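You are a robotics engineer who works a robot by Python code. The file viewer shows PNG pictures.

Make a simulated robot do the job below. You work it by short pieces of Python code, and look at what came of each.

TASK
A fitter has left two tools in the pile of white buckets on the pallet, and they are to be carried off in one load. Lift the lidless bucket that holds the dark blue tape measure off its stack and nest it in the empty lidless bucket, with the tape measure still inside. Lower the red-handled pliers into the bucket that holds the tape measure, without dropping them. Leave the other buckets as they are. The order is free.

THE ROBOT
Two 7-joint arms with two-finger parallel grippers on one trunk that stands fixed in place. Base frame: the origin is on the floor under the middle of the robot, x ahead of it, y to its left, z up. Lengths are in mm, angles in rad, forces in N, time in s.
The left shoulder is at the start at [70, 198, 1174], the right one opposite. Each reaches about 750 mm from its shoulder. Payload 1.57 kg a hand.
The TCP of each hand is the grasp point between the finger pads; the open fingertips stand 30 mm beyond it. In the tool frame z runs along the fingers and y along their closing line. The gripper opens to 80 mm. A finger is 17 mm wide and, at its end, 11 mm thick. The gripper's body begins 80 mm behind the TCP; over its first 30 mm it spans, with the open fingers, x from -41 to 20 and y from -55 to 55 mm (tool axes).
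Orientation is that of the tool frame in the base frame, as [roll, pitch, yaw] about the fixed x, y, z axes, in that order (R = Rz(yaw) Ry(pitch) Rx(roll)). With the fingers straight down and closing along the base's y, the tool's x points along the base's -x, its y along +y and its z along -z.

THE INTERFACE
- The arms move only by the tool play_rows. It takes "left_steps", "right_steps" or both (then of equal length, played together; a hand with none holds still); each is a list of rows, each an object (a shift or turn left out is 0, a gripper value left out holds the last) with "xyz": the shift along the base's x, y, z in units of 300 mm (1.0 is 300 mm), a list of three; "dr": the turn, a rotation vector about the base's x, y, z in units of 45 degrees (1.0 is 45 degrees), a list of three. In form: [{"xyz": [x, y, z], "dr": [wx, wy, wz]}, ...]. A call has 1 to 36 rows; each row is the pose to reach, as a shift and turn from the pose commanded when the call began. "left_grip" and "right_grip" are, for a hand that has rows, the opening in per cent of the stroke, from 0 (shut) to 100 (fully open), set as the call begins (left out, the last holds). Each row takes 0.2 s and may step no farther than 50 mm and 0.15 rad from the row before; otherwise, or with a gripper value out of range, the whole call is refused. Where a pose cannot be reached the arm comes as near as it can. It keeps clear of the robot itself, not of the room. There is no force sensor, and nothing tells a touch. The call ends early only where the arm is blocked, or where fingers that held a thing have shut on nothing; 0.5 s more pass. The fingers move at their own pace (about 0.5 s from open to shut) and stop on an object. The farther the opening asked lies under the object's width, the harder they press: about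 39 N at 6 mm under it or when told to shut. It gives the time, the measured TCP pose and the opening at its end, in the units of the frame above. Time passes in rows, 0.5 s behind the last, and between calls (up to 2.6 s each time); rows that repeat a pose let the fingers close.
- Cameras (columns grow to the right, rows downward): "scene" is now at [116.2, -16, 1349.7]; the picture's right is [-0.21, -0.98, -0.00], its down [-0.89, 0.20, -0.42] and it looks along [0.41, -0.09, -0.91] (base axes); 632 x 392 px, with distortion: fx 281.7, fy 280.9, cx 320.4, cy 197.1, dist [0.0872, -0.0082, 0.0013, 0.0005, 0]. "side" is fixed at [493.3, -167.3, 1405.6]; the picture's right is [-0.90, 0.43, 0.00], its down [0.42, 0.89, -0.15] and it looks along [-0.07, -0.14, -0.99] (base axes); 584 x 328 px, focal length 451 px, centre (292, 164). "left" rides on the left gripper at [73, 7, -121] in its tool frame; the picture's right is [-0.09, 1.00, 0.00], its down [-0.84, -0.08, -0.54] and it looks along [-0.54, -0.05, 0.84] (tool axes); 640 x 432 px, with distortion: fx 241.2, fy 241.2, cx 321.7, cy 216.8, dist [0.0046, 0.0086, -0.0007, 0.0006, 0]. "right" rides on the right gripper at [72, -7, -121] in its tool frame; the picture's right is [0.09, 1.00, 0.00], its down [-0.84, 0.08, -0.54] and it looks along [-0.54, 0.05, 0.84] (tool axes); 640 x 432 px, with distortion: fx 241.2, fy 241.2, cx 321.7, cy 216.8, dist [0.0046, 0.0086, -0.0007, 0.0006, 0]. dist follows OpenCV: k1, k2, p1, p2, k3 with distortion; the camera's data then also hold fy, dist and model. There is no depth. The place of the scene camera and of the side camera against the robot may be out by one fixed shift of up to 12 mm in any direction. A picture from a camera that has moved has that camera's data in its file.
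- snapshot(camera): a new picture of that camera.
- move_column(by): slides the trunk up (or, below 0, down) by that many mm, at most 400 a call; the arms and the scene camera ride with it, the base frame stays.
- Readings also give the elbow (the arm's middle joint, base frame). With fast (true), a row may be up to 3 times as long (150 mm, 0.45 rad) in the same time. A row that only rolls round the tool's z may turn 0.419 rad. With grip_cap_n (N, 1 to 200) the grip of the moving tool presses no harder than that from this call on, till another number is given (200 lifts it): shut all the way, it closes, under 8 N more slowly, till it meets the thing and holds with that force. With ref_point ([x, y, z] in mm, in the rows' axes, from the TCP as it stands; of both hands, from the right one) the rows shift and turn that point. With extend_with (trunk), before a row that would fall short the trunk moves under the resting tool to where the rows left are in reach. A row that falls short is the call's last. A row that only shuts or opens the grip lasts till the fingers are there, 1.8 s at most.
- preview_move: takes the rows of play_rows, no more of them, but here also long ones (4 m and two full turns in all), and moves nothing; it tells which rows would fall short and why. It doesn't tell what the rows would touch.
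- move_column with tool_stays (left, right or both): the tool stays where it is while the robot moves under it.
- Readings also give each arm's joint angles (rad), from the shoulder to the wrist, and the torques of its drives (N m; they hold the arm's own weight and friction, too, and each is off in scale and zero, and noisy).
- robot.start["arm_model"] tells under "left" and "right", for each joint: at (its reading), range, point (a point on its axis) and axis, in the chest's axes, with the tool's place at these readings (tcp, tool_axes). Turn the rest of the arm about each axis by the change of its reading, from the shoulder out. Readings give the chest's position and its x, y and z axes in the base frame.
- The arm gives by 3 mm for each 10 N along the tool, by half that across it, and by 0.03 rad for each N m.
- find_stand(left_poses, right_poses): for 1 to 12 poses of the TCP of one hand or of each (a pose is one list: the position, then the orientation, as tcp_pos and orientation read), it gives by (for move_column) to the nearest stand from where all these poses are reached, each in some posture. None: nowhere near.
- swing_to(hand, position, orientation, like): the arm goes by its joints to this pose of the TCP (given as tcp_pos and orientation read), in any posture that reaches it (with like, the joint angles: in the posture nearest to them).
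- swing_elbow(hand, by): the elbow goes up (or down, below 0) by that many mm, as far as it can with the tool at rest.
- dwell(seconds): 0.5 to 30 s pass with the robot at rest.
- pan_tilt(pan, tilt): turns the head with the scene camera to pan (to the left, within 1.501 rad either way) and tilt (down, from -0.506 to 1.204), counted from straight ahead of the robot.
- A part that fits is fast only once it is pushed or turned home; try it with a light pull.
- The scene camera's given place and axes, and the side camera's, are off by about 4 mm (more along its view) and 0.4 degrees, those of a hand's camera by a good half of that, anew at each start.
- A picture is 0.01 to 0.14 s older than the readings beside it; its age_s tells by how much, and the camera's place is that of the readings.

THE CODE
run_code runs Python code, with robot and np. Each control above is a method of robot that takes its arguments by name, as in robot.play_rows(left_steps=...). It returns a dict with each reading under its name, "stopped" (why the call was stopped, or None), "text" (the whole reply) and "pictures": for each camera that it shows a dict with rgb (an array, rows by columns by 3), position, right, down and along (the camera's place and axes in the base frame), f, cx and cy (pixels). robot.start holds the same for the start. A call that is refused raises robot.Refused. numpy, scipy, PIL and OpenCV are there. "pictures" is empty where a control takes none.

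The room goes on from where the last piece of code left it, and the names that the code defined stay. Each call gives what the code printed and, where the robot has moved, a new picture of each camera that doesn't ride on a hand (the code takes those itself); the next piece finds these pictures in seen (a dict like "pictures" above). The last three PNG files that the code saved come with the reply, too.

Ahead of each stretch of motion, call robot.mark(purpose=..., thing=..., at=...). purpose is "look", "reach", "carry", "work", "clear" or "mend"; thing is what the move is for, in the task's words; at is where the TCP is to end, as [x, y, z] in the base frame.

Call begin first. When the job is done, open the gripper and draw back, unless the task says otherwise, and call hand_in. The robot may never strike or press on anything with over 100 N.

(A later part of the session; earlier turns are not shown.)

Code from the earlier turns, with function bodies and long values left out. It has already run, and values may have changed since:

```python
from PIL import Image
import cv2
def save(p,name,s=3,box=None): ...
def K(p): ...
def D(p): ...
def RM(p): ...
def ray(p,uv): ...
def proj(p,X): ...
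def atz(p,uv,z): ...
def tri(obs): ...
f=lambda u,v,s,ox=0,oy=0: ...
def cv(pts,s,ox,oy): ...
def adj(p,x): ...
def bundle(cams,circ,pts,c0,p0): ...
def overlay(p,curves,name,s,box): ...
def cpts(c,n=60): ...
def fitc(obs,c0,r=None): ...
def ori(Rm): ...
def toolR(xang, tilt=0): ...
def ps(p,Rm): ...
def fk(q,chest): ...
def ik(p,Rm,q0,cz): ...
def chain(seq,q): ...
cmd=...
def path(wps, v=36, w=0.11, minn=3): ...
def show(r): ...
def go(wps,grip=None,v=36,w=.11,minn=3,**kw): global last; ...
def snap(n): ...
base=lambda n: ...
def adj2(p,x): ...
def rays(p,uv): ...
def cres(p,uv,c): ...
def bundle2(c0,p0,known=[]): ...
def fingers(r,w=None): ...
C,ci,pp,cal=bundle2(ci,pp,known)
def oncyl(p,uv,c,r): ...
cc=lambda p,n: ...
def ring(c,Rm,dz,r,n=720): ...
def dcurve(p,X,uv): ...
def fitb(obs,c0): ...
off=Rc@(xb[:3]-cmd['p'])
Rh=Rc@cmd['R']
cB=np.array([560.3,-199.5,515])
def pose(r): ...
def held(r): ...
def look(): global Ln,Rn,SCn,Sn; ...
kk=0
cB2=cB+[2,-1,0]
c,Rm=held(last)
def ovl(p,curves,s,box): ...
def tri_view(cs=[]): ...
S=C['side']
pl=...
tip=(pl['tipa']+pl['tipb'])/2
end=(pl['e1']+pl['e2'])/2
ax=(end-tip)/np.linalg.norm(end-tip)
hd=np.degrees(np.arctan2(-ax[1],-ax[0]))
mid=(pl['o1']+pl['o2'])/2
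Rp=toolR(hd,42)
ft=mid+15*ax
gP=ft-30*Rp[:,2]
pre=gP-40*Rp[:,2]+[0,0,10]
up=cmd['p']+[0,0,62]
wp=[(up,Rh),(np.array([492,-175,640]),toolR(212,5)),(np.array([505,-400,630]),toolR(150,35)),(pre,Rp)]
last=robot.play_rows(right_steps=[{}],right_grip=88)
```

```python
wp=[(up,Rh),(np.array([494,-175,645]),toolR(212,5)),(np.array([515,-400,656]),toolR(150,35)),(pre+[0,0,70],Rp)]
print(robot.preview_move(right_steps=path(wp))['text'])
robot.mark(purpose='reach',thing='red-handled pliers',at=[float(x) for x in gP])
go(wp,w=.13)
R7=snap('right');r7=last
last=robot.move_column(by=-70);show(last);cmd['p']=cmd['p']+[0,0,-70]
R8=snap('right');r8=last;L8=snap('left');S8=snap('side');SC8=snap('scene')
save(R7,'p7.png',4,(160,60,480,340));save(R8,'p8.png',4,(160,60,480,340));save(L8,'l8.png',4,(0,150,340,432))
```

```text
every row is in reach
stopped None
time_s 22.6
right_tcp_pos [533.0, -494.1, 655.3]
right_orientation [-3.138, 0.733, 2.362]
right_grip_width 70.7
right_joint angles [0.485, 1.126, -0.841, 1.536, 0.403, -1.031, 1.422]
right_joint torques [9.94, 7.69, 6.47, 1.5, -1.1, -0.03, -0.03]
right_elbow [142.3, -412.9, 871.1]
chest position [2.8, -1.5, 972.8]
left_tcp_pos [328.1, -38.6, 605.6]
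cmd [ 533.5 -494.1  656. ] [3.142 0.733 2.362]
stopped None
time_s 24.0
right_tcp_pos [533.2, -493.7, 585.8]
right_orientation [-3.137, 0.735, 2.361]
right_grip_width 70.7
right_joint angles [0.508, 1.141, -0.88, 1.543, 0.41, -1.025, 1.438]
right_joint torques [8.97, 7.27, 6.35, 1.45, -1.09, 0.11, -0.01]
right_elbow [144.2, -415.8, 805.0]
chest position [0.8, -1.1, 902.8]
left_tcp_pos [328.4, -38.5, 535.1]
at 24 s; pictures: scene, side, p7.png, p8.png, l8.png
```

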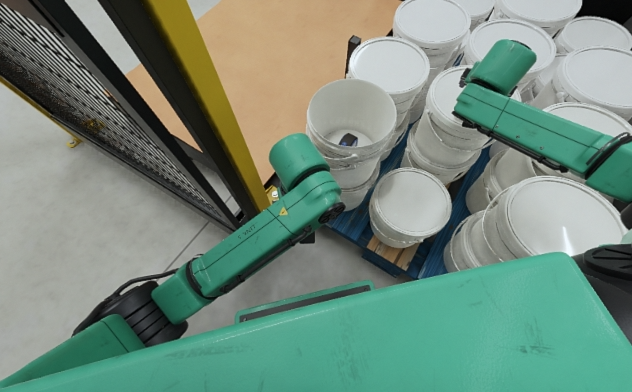

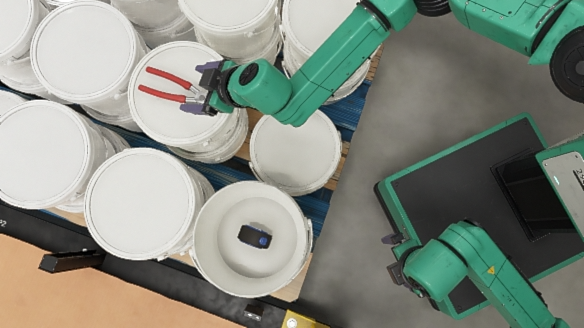

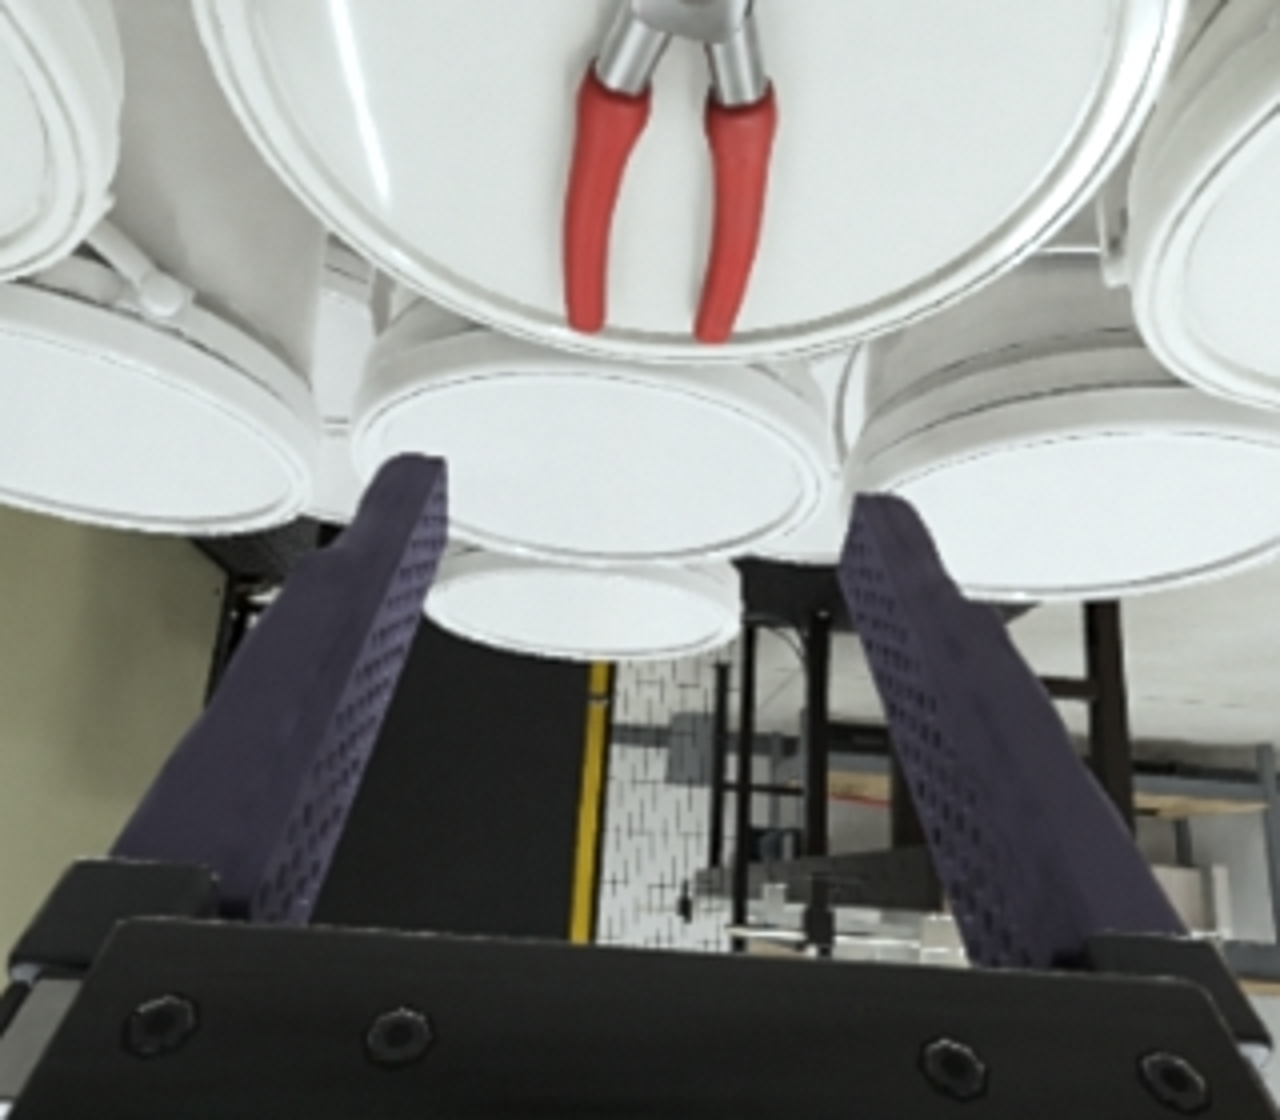

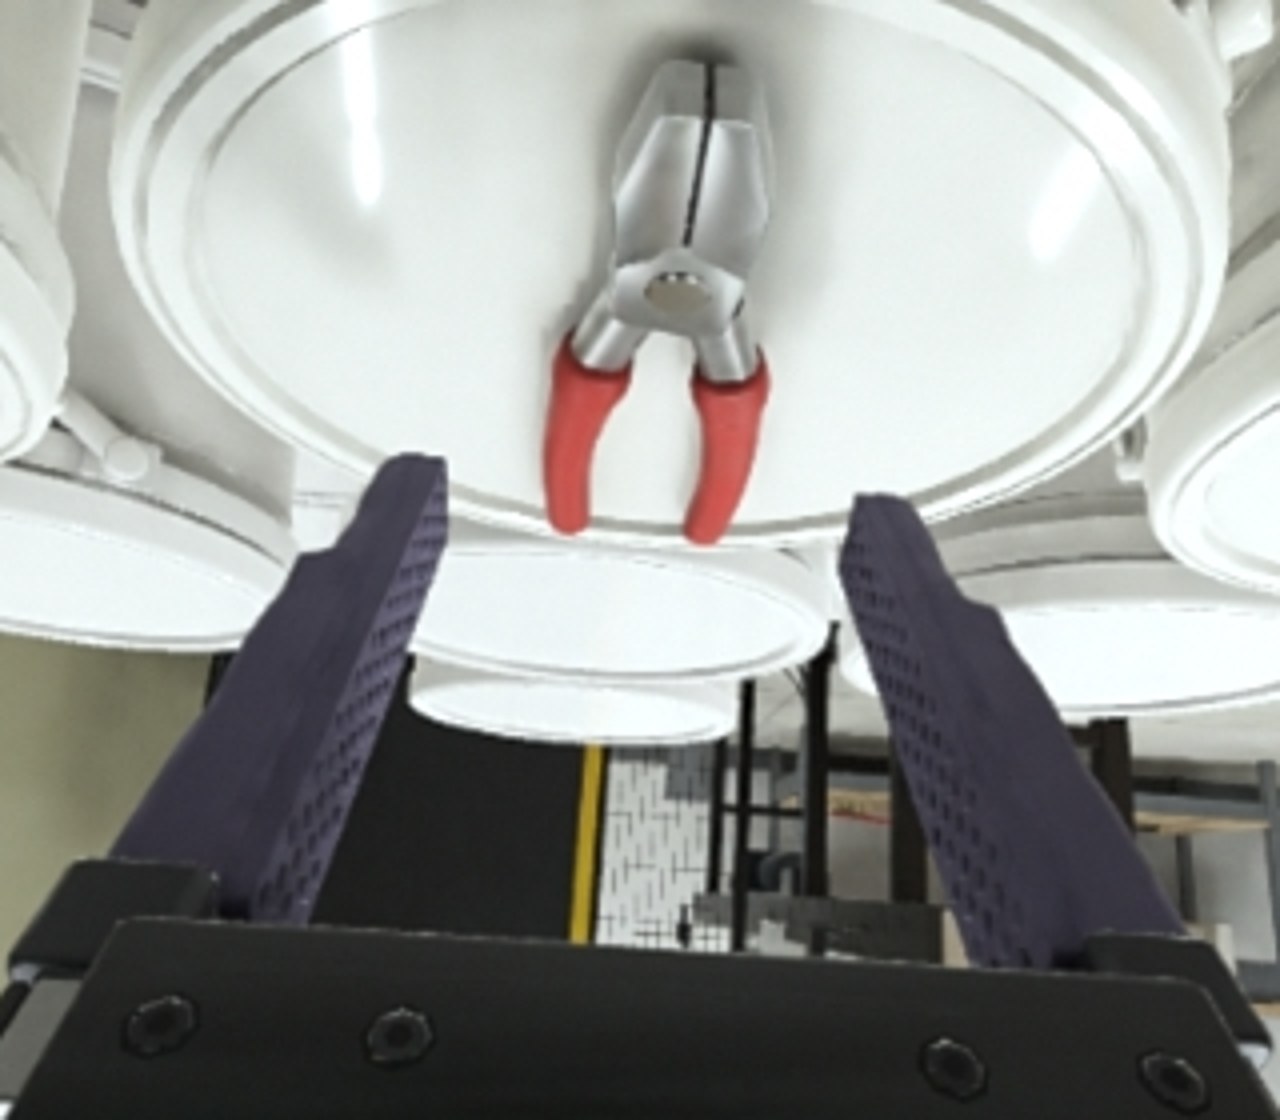

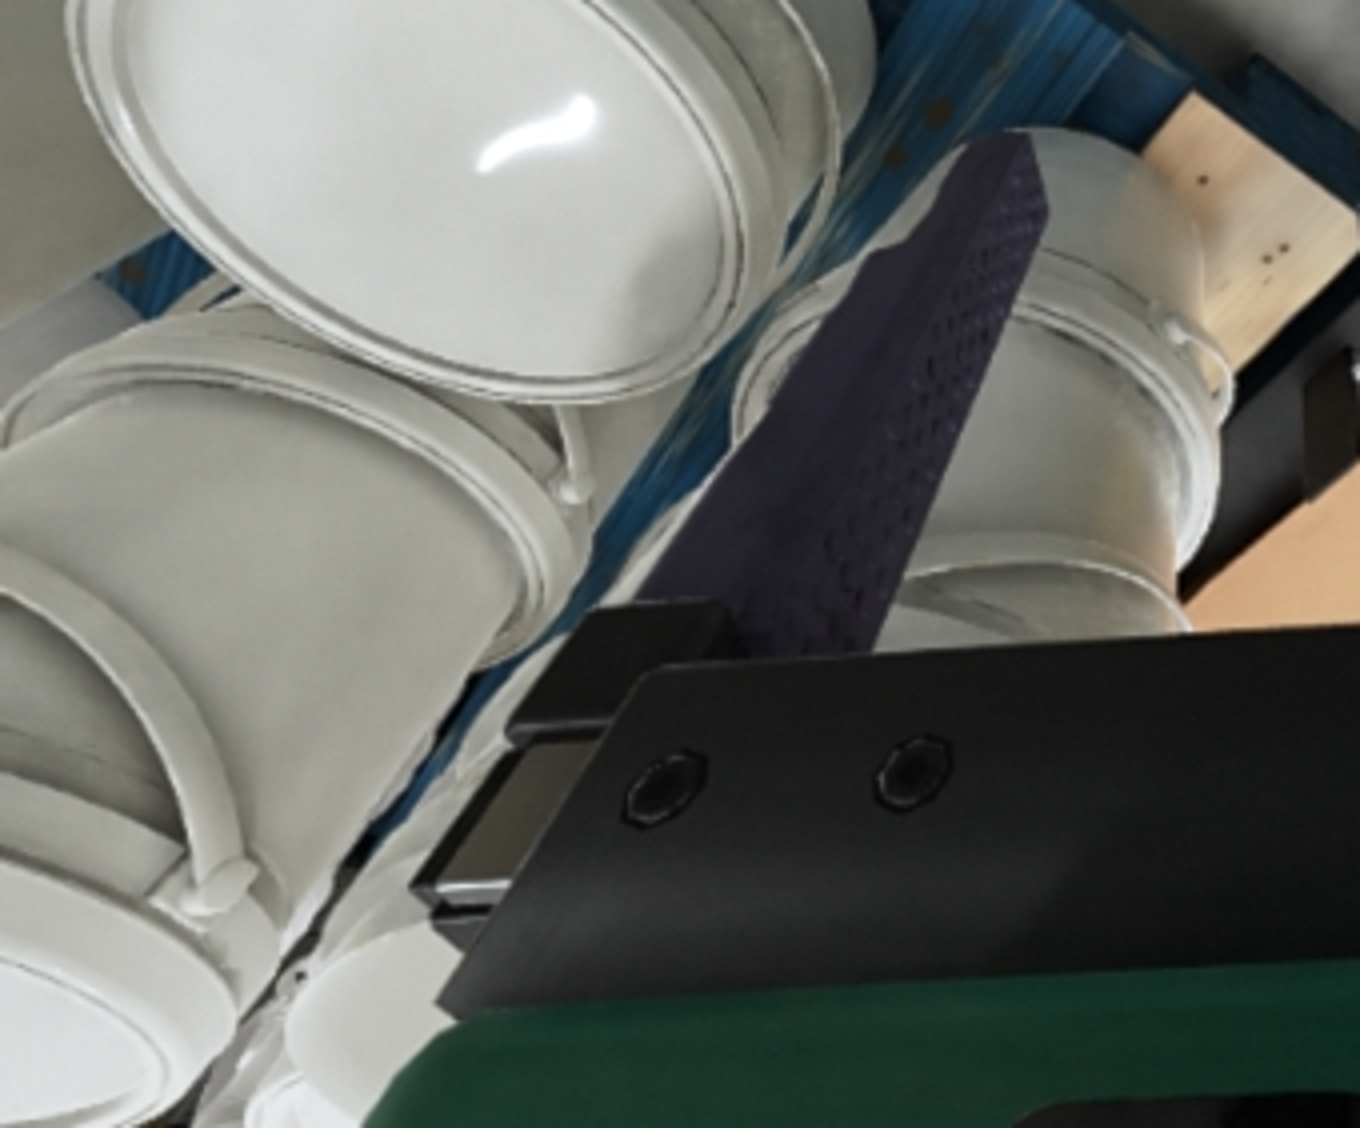

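```python
Image.fromarray(np.hstack([ovl(R7,[],9,(280,10,380,155)),ovl(R8,[],9,(280,60,380,205))])).save('q1.png')
overlay(cc(S8,'side'),[fingers(r8)],'q2.png',9,(120,35,270,150))
```

```text
at 24 s; pictures: q1.png, q2.png
```

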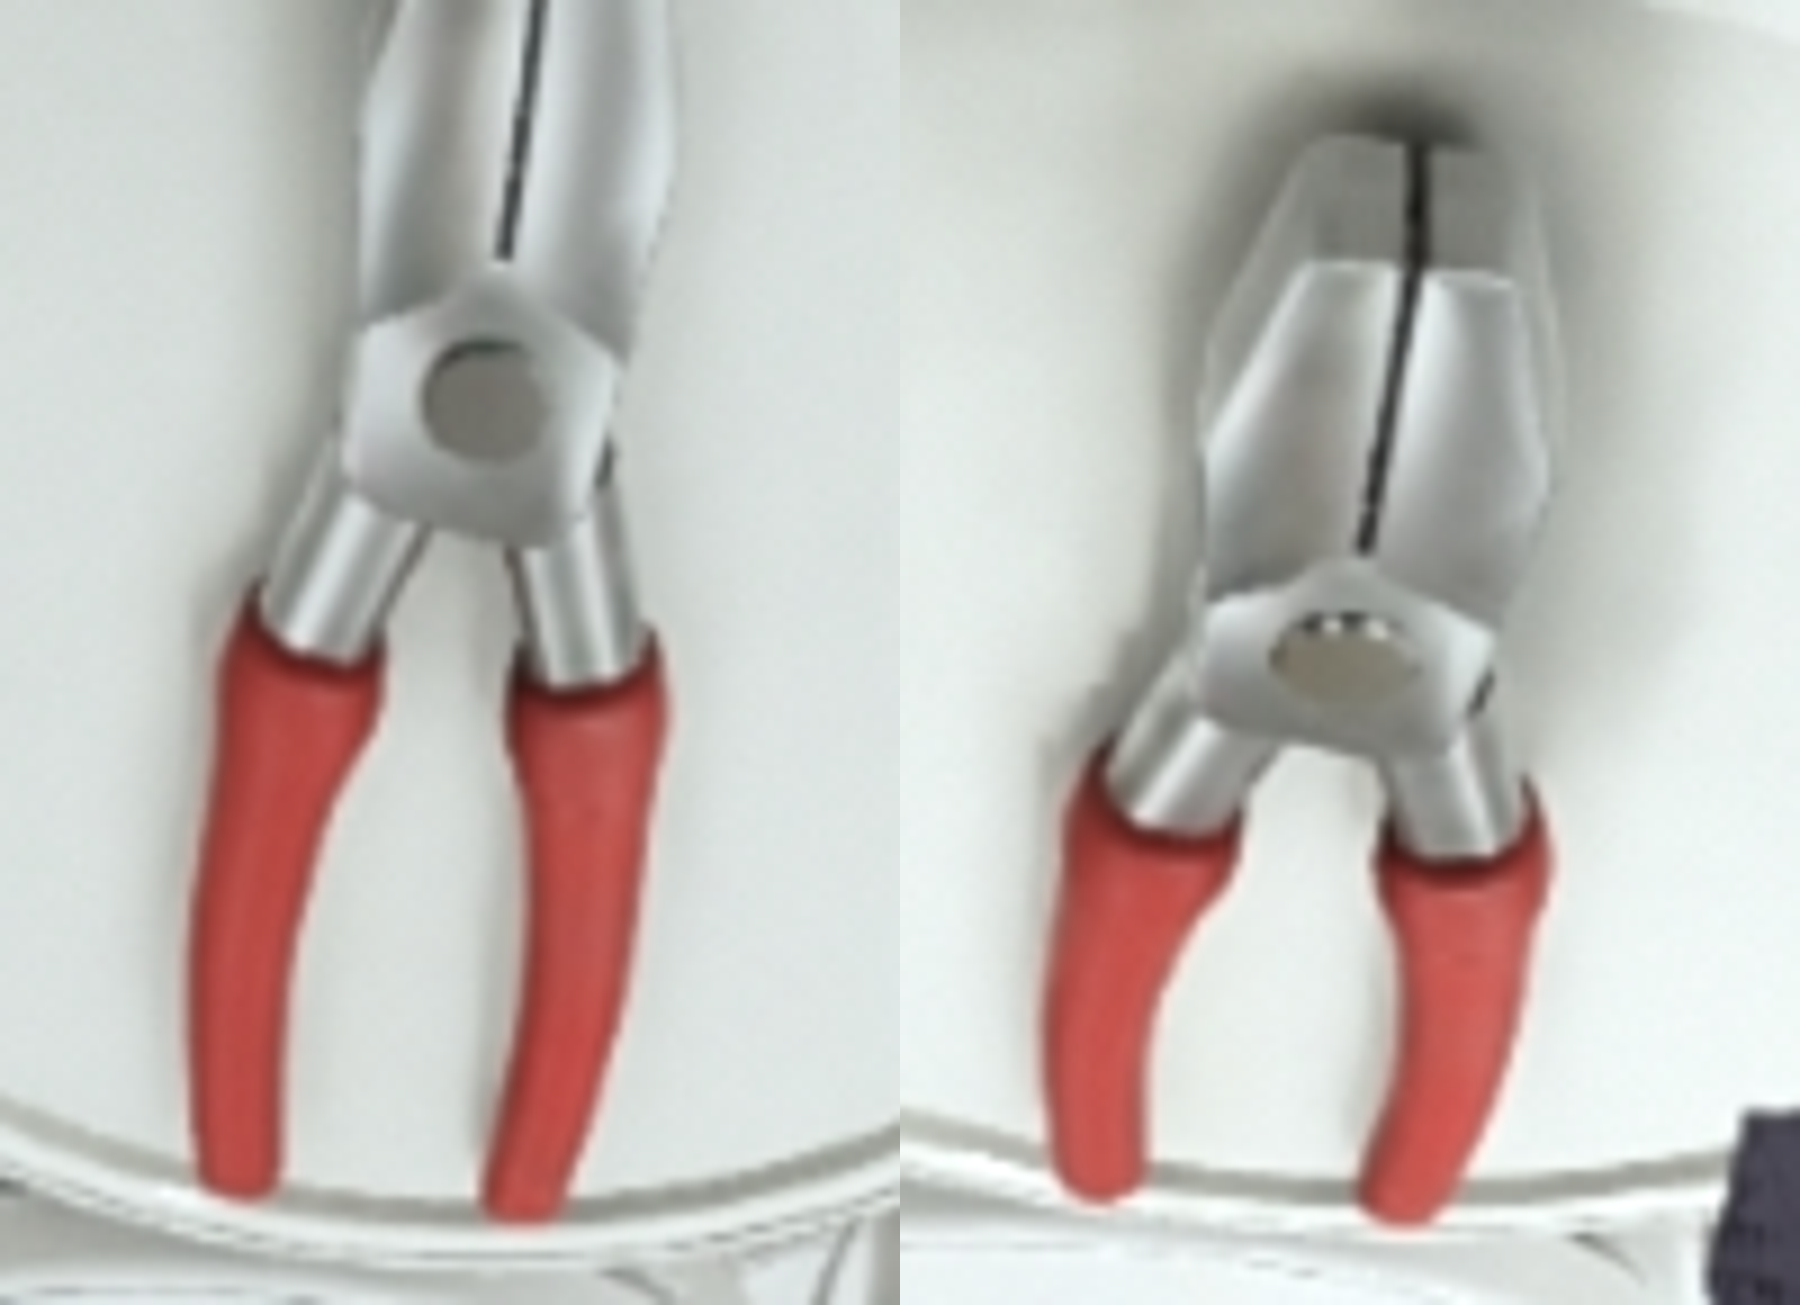

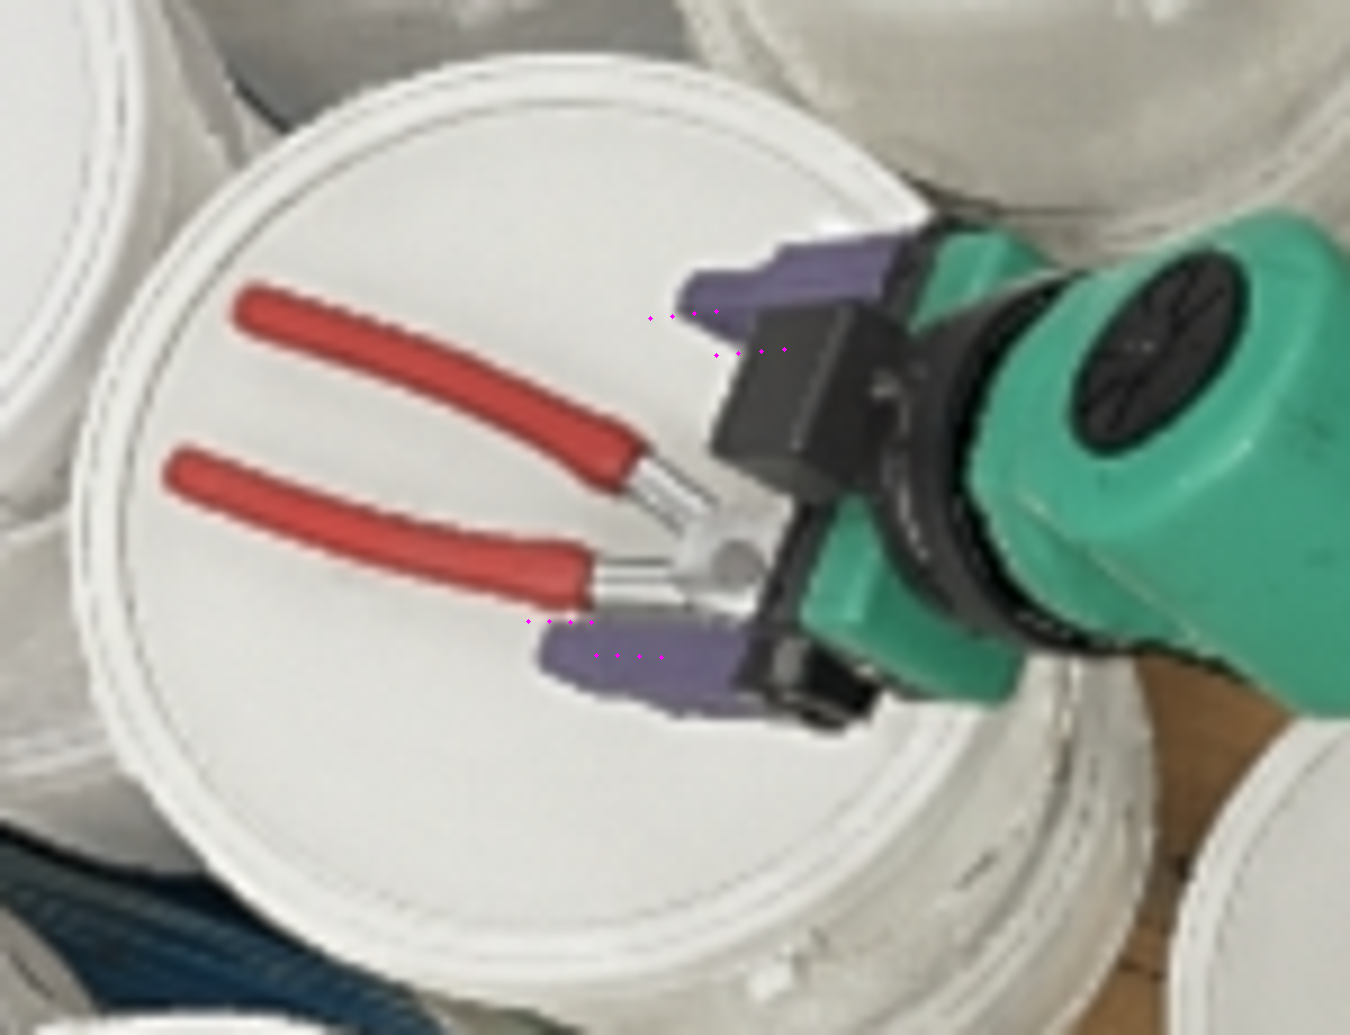

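View /workdir/runs/start0/q1.png

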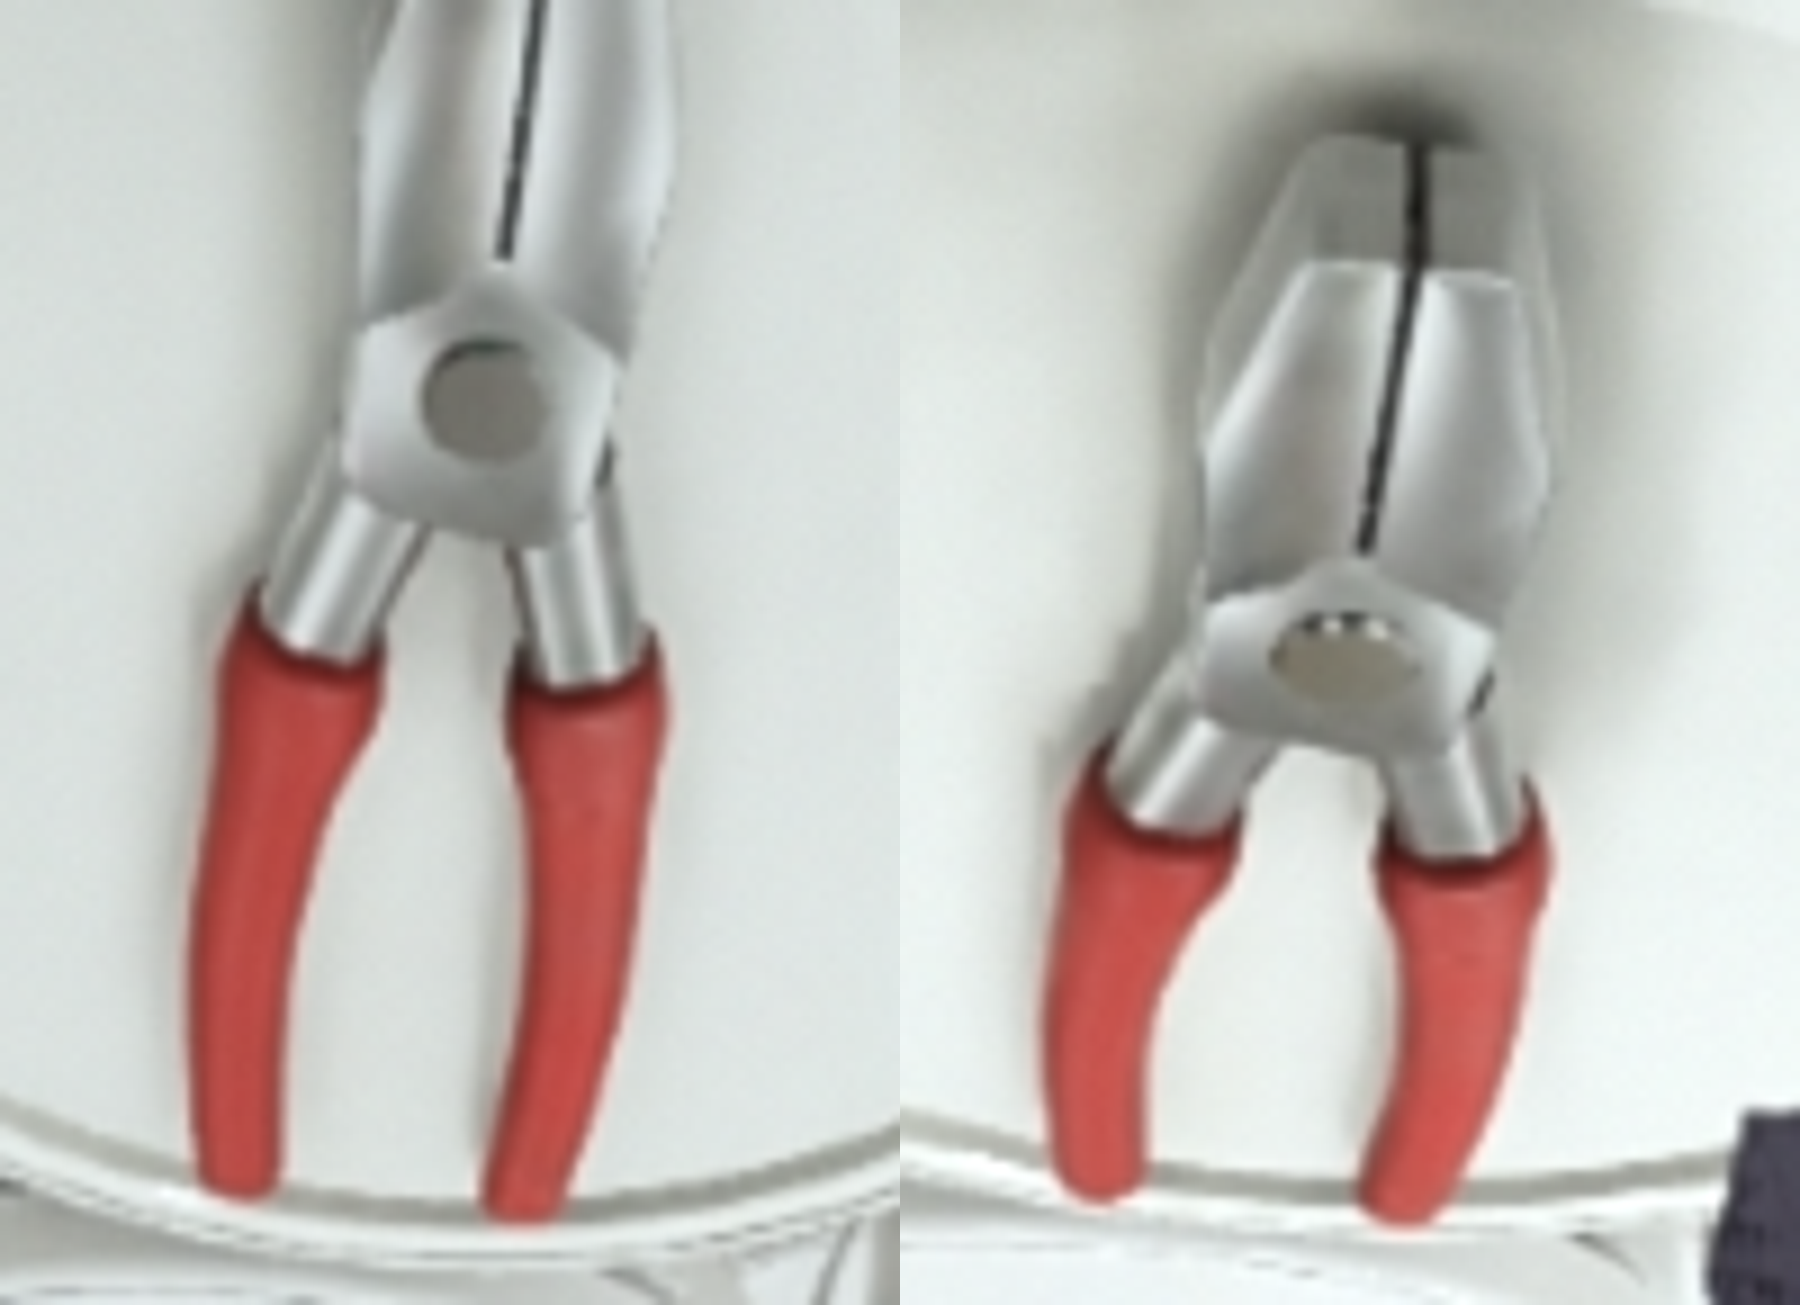

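```python
a7=lambda u,v:f(u,v,9,280,10);a8=lambda u,v:f(u-900,v,9,280,60);a=lambda u,v:f(u,v,4,160,60);aS=lambda u,v:f(u,v,9,120,35)
A7,A8,AS=cc(R7,'right'),cc(R8,'right'),cc(S8,'side')
print(A7['position'],A8['position'])
for n,u7,u8,us in [('rivet',(487,406),(1346,664),(738,565)),('notch',(503,262),(1364,555),None),('nL',(318,660),(1175,835),(635,470)),('nR',(580,691),(1455,861),(592,578)),('eL',(238,1203),(1100,1203),None),('eR',(522,1226),(1400,1227),None)]:
    print(n,tri([(A7,a7(*u7)),(A8,a8(*u8))]),us and tri([(A8,a8(*u8)),(AS,aS(*us))]))
fc=[A8['position']+rays(A8,[a(*u)])[0]*164.6 for u in[(444,459),(857,494)]];print('finger corners',np.round(fc,1),fingers(r8)[[4,12]].round(1))
print('lid',fitc([(A7,[a(*u) for u in[(232,10),(300,160),(440,285),(660,342),(850,315),(1030,200),(1130,40)]]),(A8,[a(*u) for u in[(250,385),(340,448),(500,507),(640,527),(800,520),(1000,450),(1100,370)]])],[567,-524,520,98]))
for z in(520,523,526):
    print(z,[atz(A8,a8(*u),z).round(1) for u in[(1417,140),(1413,266),(1065,810),(1553,850)]],[atz(A7,a7(*u),z).round(1) for u in[(222,660),(668,700),(205,800),(648,840)]])
```

```text
[ 428.59752888 -398.45282267  699.21884443] [ 428.30133566 -399.2392346   628.79229371]
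rivet (array([ 538.9, -496.1,  528.6]), [0.4, 0.4]) (array([ 534.1, -492.6,  532.6]), [0.2, 0.2])
notch (array([ 530.5, -487.8,  527.5]), [0.3, 0.3]) None
nL (array([ 551.4, -526.8,  527.1]), [0.0, 0.0]) (array([ 546.4, -522.7,  531. ]), [0.6, 0.6])
nR (array([ 570.5, -509. ,  526.5]), [0.4, 0.4]) (array([ 564.5, -504.8,  530.7]), [0.1, 0.1])
eL (array([ 617.1, -602.9,  525.9]), [0.4, 0.4]) None
eR (array([ 644.8, -572.8,  526.2]), [0.6, 0.6]) None
finger corners [[ 517.  -527.9  560.1]
 [ 564.4 -475.6  561.4]] [[ 518.  -528.6  558. ]
 [ 567.9 -478.5  557.7]]
lid (array([ 572.8, -534.9,  512.7,  101.6]), np.float64(4.8))
520 [array([ 509.7, -467.9,  520. ]), array([ 517.3, -474. ,  520. ]), array([ 550.5, -541.4,  520. ]), array([ 583. , -507.3,  520. ])] [array([ 550.4, -540.1,  520. ]), array([ 582.6, -506.3,  520. ]), array([ 563.3, -555.5,  520. ]), array([ 598.1, -519.2,  520. ])]
523 [array([ 507.5, -466. ,  523. ]), array([ 514.9, -472. ,  523. ]), array([ 547.2, -537.4,  523. ]), array([ 578.7, -504.4,  523. ])] [array([ 548.4, -537.7,  523. ]), array([ 580. , -504.5,  523. ]), array([ 561. , -552.9,  523. ]), array([ 595.2, -517.2,  523. ])]
526 [array([ 505.3, -464.1,  526. ]), array([ 512.4, -469.9,  526. ]), array([ 543.8, -533.5,  526. ]), array([ 574.4, -501.4,  526. ])] [array([ 546.3, -535.3,  526. ]), array([ 577.4, -502.7,  526. ]), array([ 558.8, -550.3,  526. ]), array([ 592.4, -515.1,  526. ])]
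at 24 s; pictures: none, as the robot has not moved
```

```python
gP=cmd['p']+[27,-22.8,-44.2]
robot.mark(purpose='reach',thing='red-handled pliers',at=[float(x) for x in gP])
go([(gP,Rp)],v=16)
R9=snap('right');r9=last;A9=cc(R9,'right')
keyp=np.array([[538.9,-496.1,528.6],[551.4,-526.8,527.1],[570.5,-509,526.5],[617.1,-602.9,525.9],[644.8,-572.8,526.2],[512.4,-469.9,526]])
print([ (A9['position']+rays(A9,[a(*u)])[0]*164.6).round(1) for u in[(444,459),(857,494)]])
overlay(A9,[keyp],'q3.png',8,(230,100,420,260))
```

```text
stopped None
time_s 25.4
right_tcp_pos [561.6, -516.0, 543.0]
right_orientation [-3.139, 0.735, 2.361]
right_grip_width 70.7
right_joint angles [0.606, 0.934, -0.923, 1.169, 0.379, -0.866, 1.332]
right_joint torques [9.73, 6.41, 5.19, 1.38, -0.85, 0.04, -0.08]
right_elbow [176.1, -387.9, 777.0]
chest position [0.8, -0.9, 902.9]
left_tcp_pos [327.4, -39.1, 534.5]
cmd [ 560.5 -516.9  541.8] [3.142 0.733 2.362]
[array([ 544.3, -549.6,  517.4]), array([ 591.7, -497.1,  518.7])]
at 25 s; pictures: scene, side, q3.png
```

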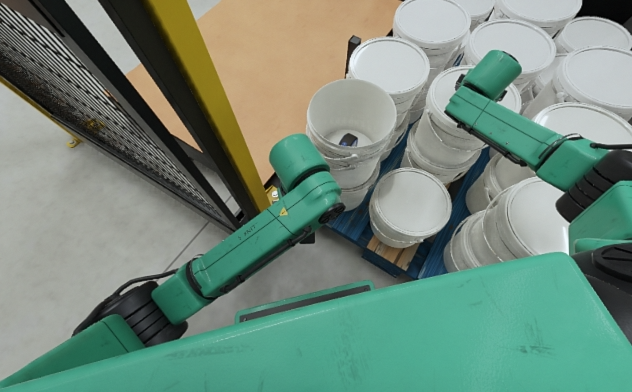

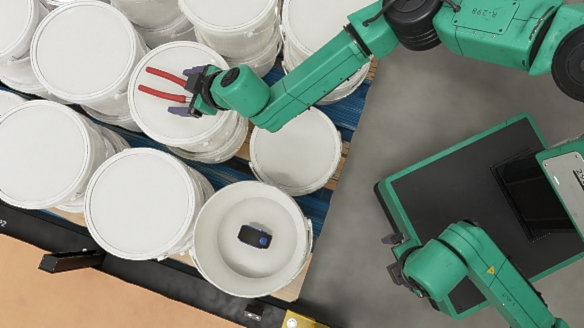

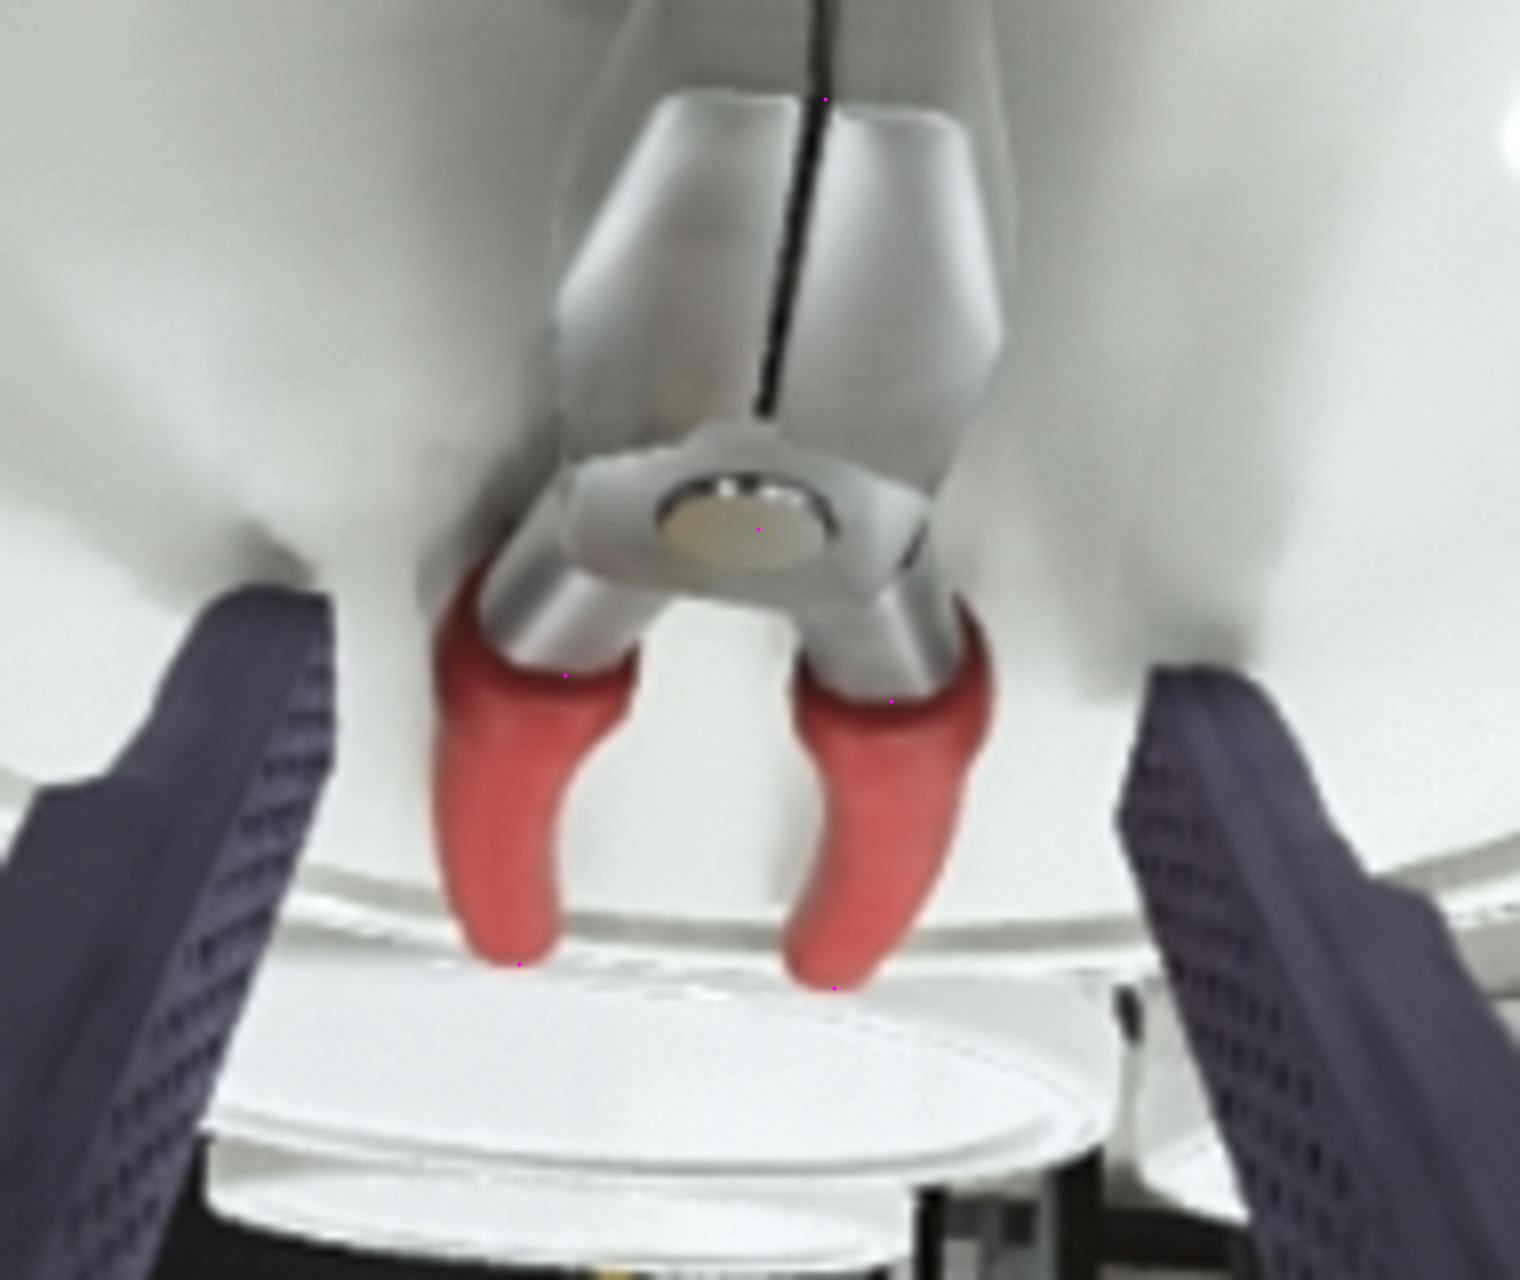

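```python
gP=cmd['p']+[0,0,-2.2]-1.2*Rp[:,1]
robot.mark(purpose='reach',thing='red-handled pliers',at=[float(x) for x in gP])
last=robot.play_rows(right_steps=[{'xyz':[float(x) for x in (gP-cmd['p'])/300]}]);cmd['p']=gP.copy();show(last)
last=robot.play_rows(right_steps=[{}],right_grip=0);show(last)
R10=snap('right');r10=last;A10=cc(R10,'right')
overlay(A10,[keyp],'q4.png',8,(230,100,420,260))
S10=cc(snap('side'),'side');SC10=cc(snap('scene'),'scene')
cN=np.array([560,-199.5,559.])
cs=[ring(cN,np.eye(3),0,104.5,60),ring(cN,np.eye(3),-175,88.7,60)]
Image.fromarray(np.hstack([ovl(S10,cs,8,(185,175,320,305)),ovl(SC10,cs,8,(290,70,410,200))])).save('q5.png')
```

```text
stopped None
time_s 25.8
right_tcp_pos [561.2, -516.2, 542.7]
right_orientation [-3.141, 0.738, 2.358]
right_grip_width 70.7
right_joint angles [0.6, 0.935, -0.922, 1.169, 0.372, -0.859, 1.337]
right_joint torques [6.67, 6.4, 4.18, 0.23, -0.21, -0.47, -0.08]
right_elbow [176.1, -387.9, 777.0]
chest position [1.9, -1.1, 903.3]
left_tcp_pos [327.3, -39.0, 534.5]
stopped None
time_s 27.0
right_tcp_pos [561.5, -515.7, 543.0]
right_orientation [3.136, 0.738, 2.357]
right_grip_width 48.4
right_joint angles [0.597, 0.937, -0.918, 1.171, 0.374, -0.855, 1.337]
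right_joint torques [6.63, 7.25, 4.13, 0.0, 0.02, -0.82, -0.01]
right_elbow [178.9, -390.1, 774.2]
chest position [2.0, -0.9, 903.3]
left_tcp_pos [327.6, -38.6, 536.2]
at 27 s; pictures: scene, side, q4.png
```

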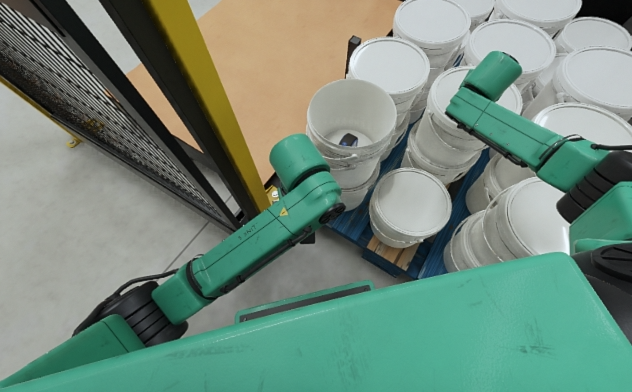

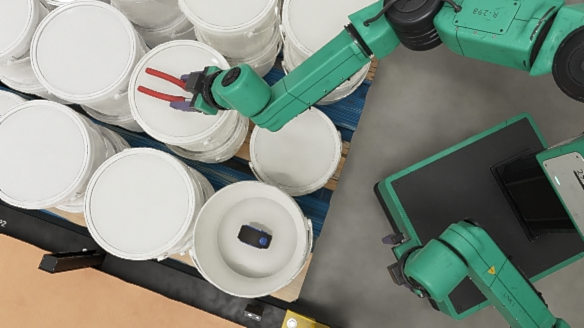

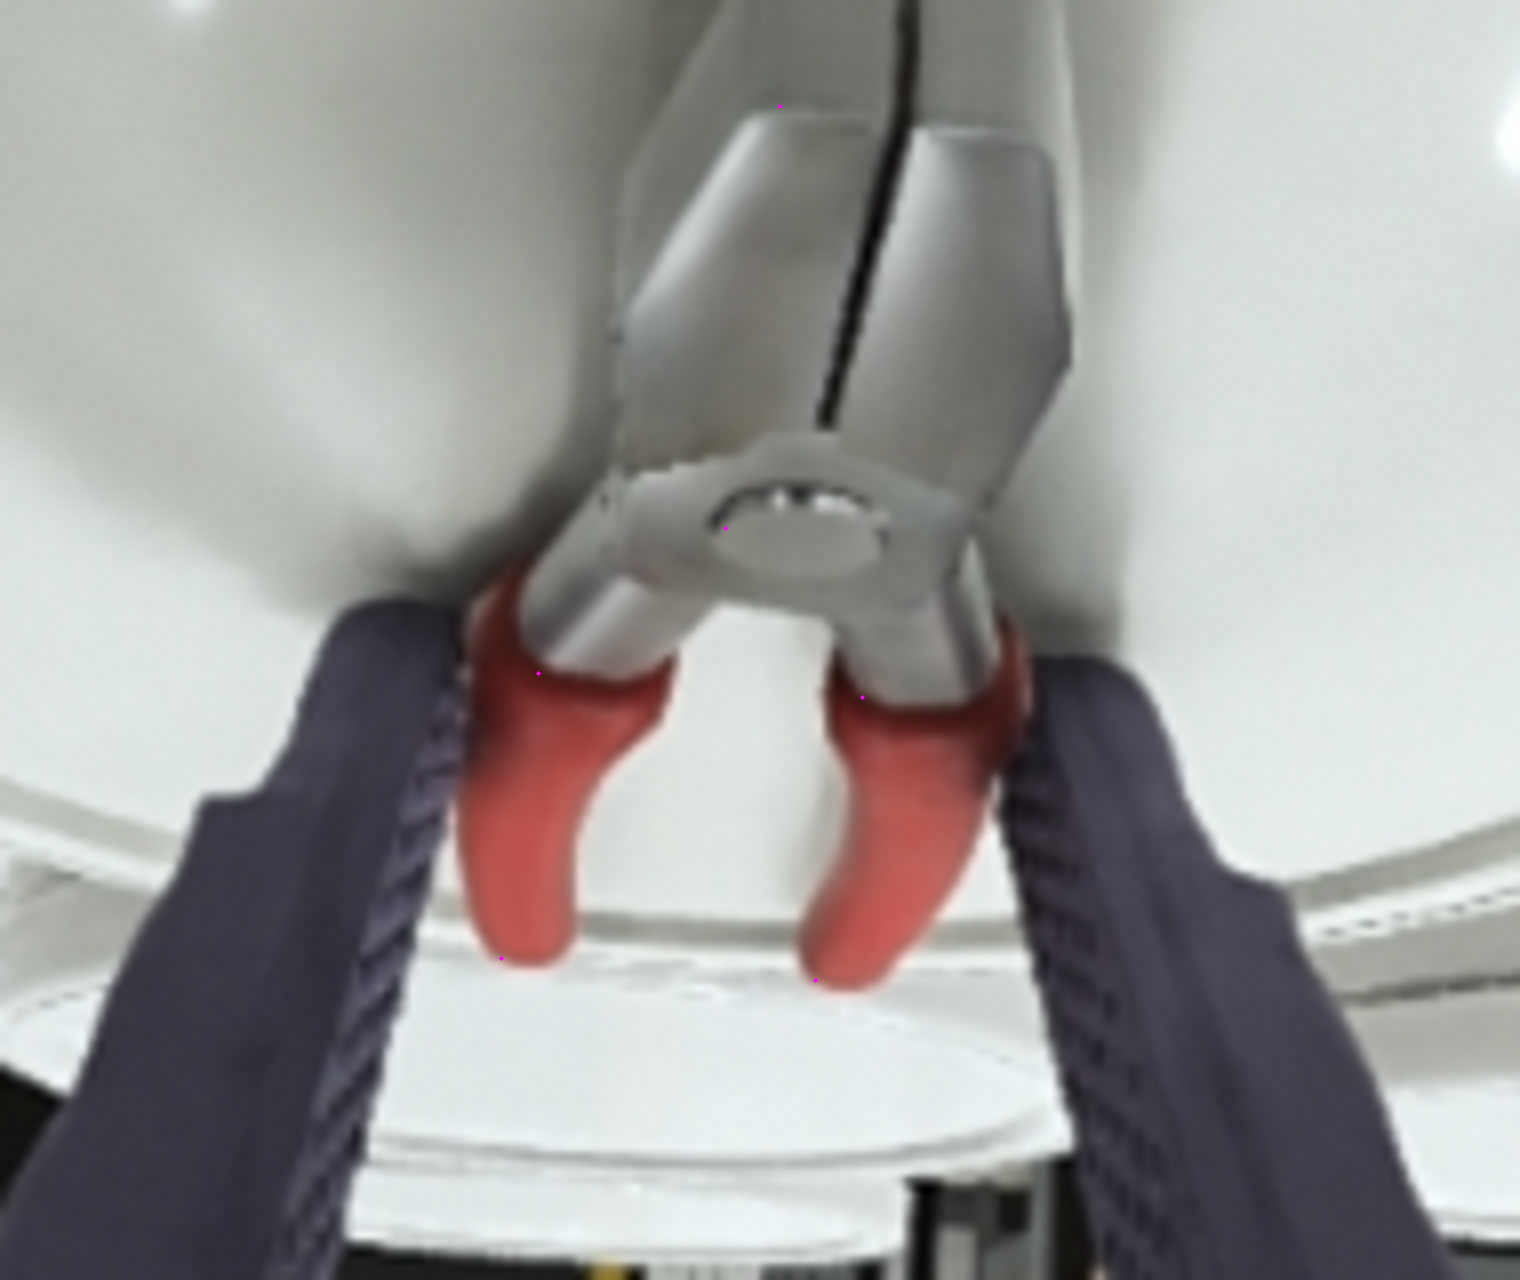

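```python
robot.mark(purpose='carry',thing='red-handled pliers',at=[598.,-163.,490.])
go([(cmd['p']+[-6,6,55],Rp)],v=16)
R11=snap('right');r11=last;A11=cc(R11,'right')
overlay(A11,[],'q6.png',8,(230,100,420,260))
S11=cc(snap('side'),'side');SC11=cc(snap('scene'),'scene')
overlay(S11,[cpts(ci['C'])],'q7.png',9,(110,25,270,150))
Image.fromarray(np.hstack([ovl(S10,cs,7,(185,175,320,305)),ovl(SC10,cs,7,(290,70,410,200))])).save('q5.png')
```

```text
stopped None
time_s 28.6
right_tcp_pos [554.7, -511.3, 594.4]
right_orientation [-3.142, 0.728, 2.357]
right_grip_width 48.4
right_joint angles [0.588, 1.065, -0.853, 1.403, 0.454, -1.012, 1.311]
right_joint torques [11.34, 7.71, 7.0, 1.85, -1.48, 0.18, -0.02]
right_elbow [162.9, -408.3, 798.7]
chest position [2.9, -1.1, 902.7]
left_tcp_pos [327.9, -38.9, 536.1]
cmd [ 553.6 -511.7  594.6] [3.142 0.733 2.362]
at 29 s; pictures: scene, side, q6.png, q7.png, q5.png
```

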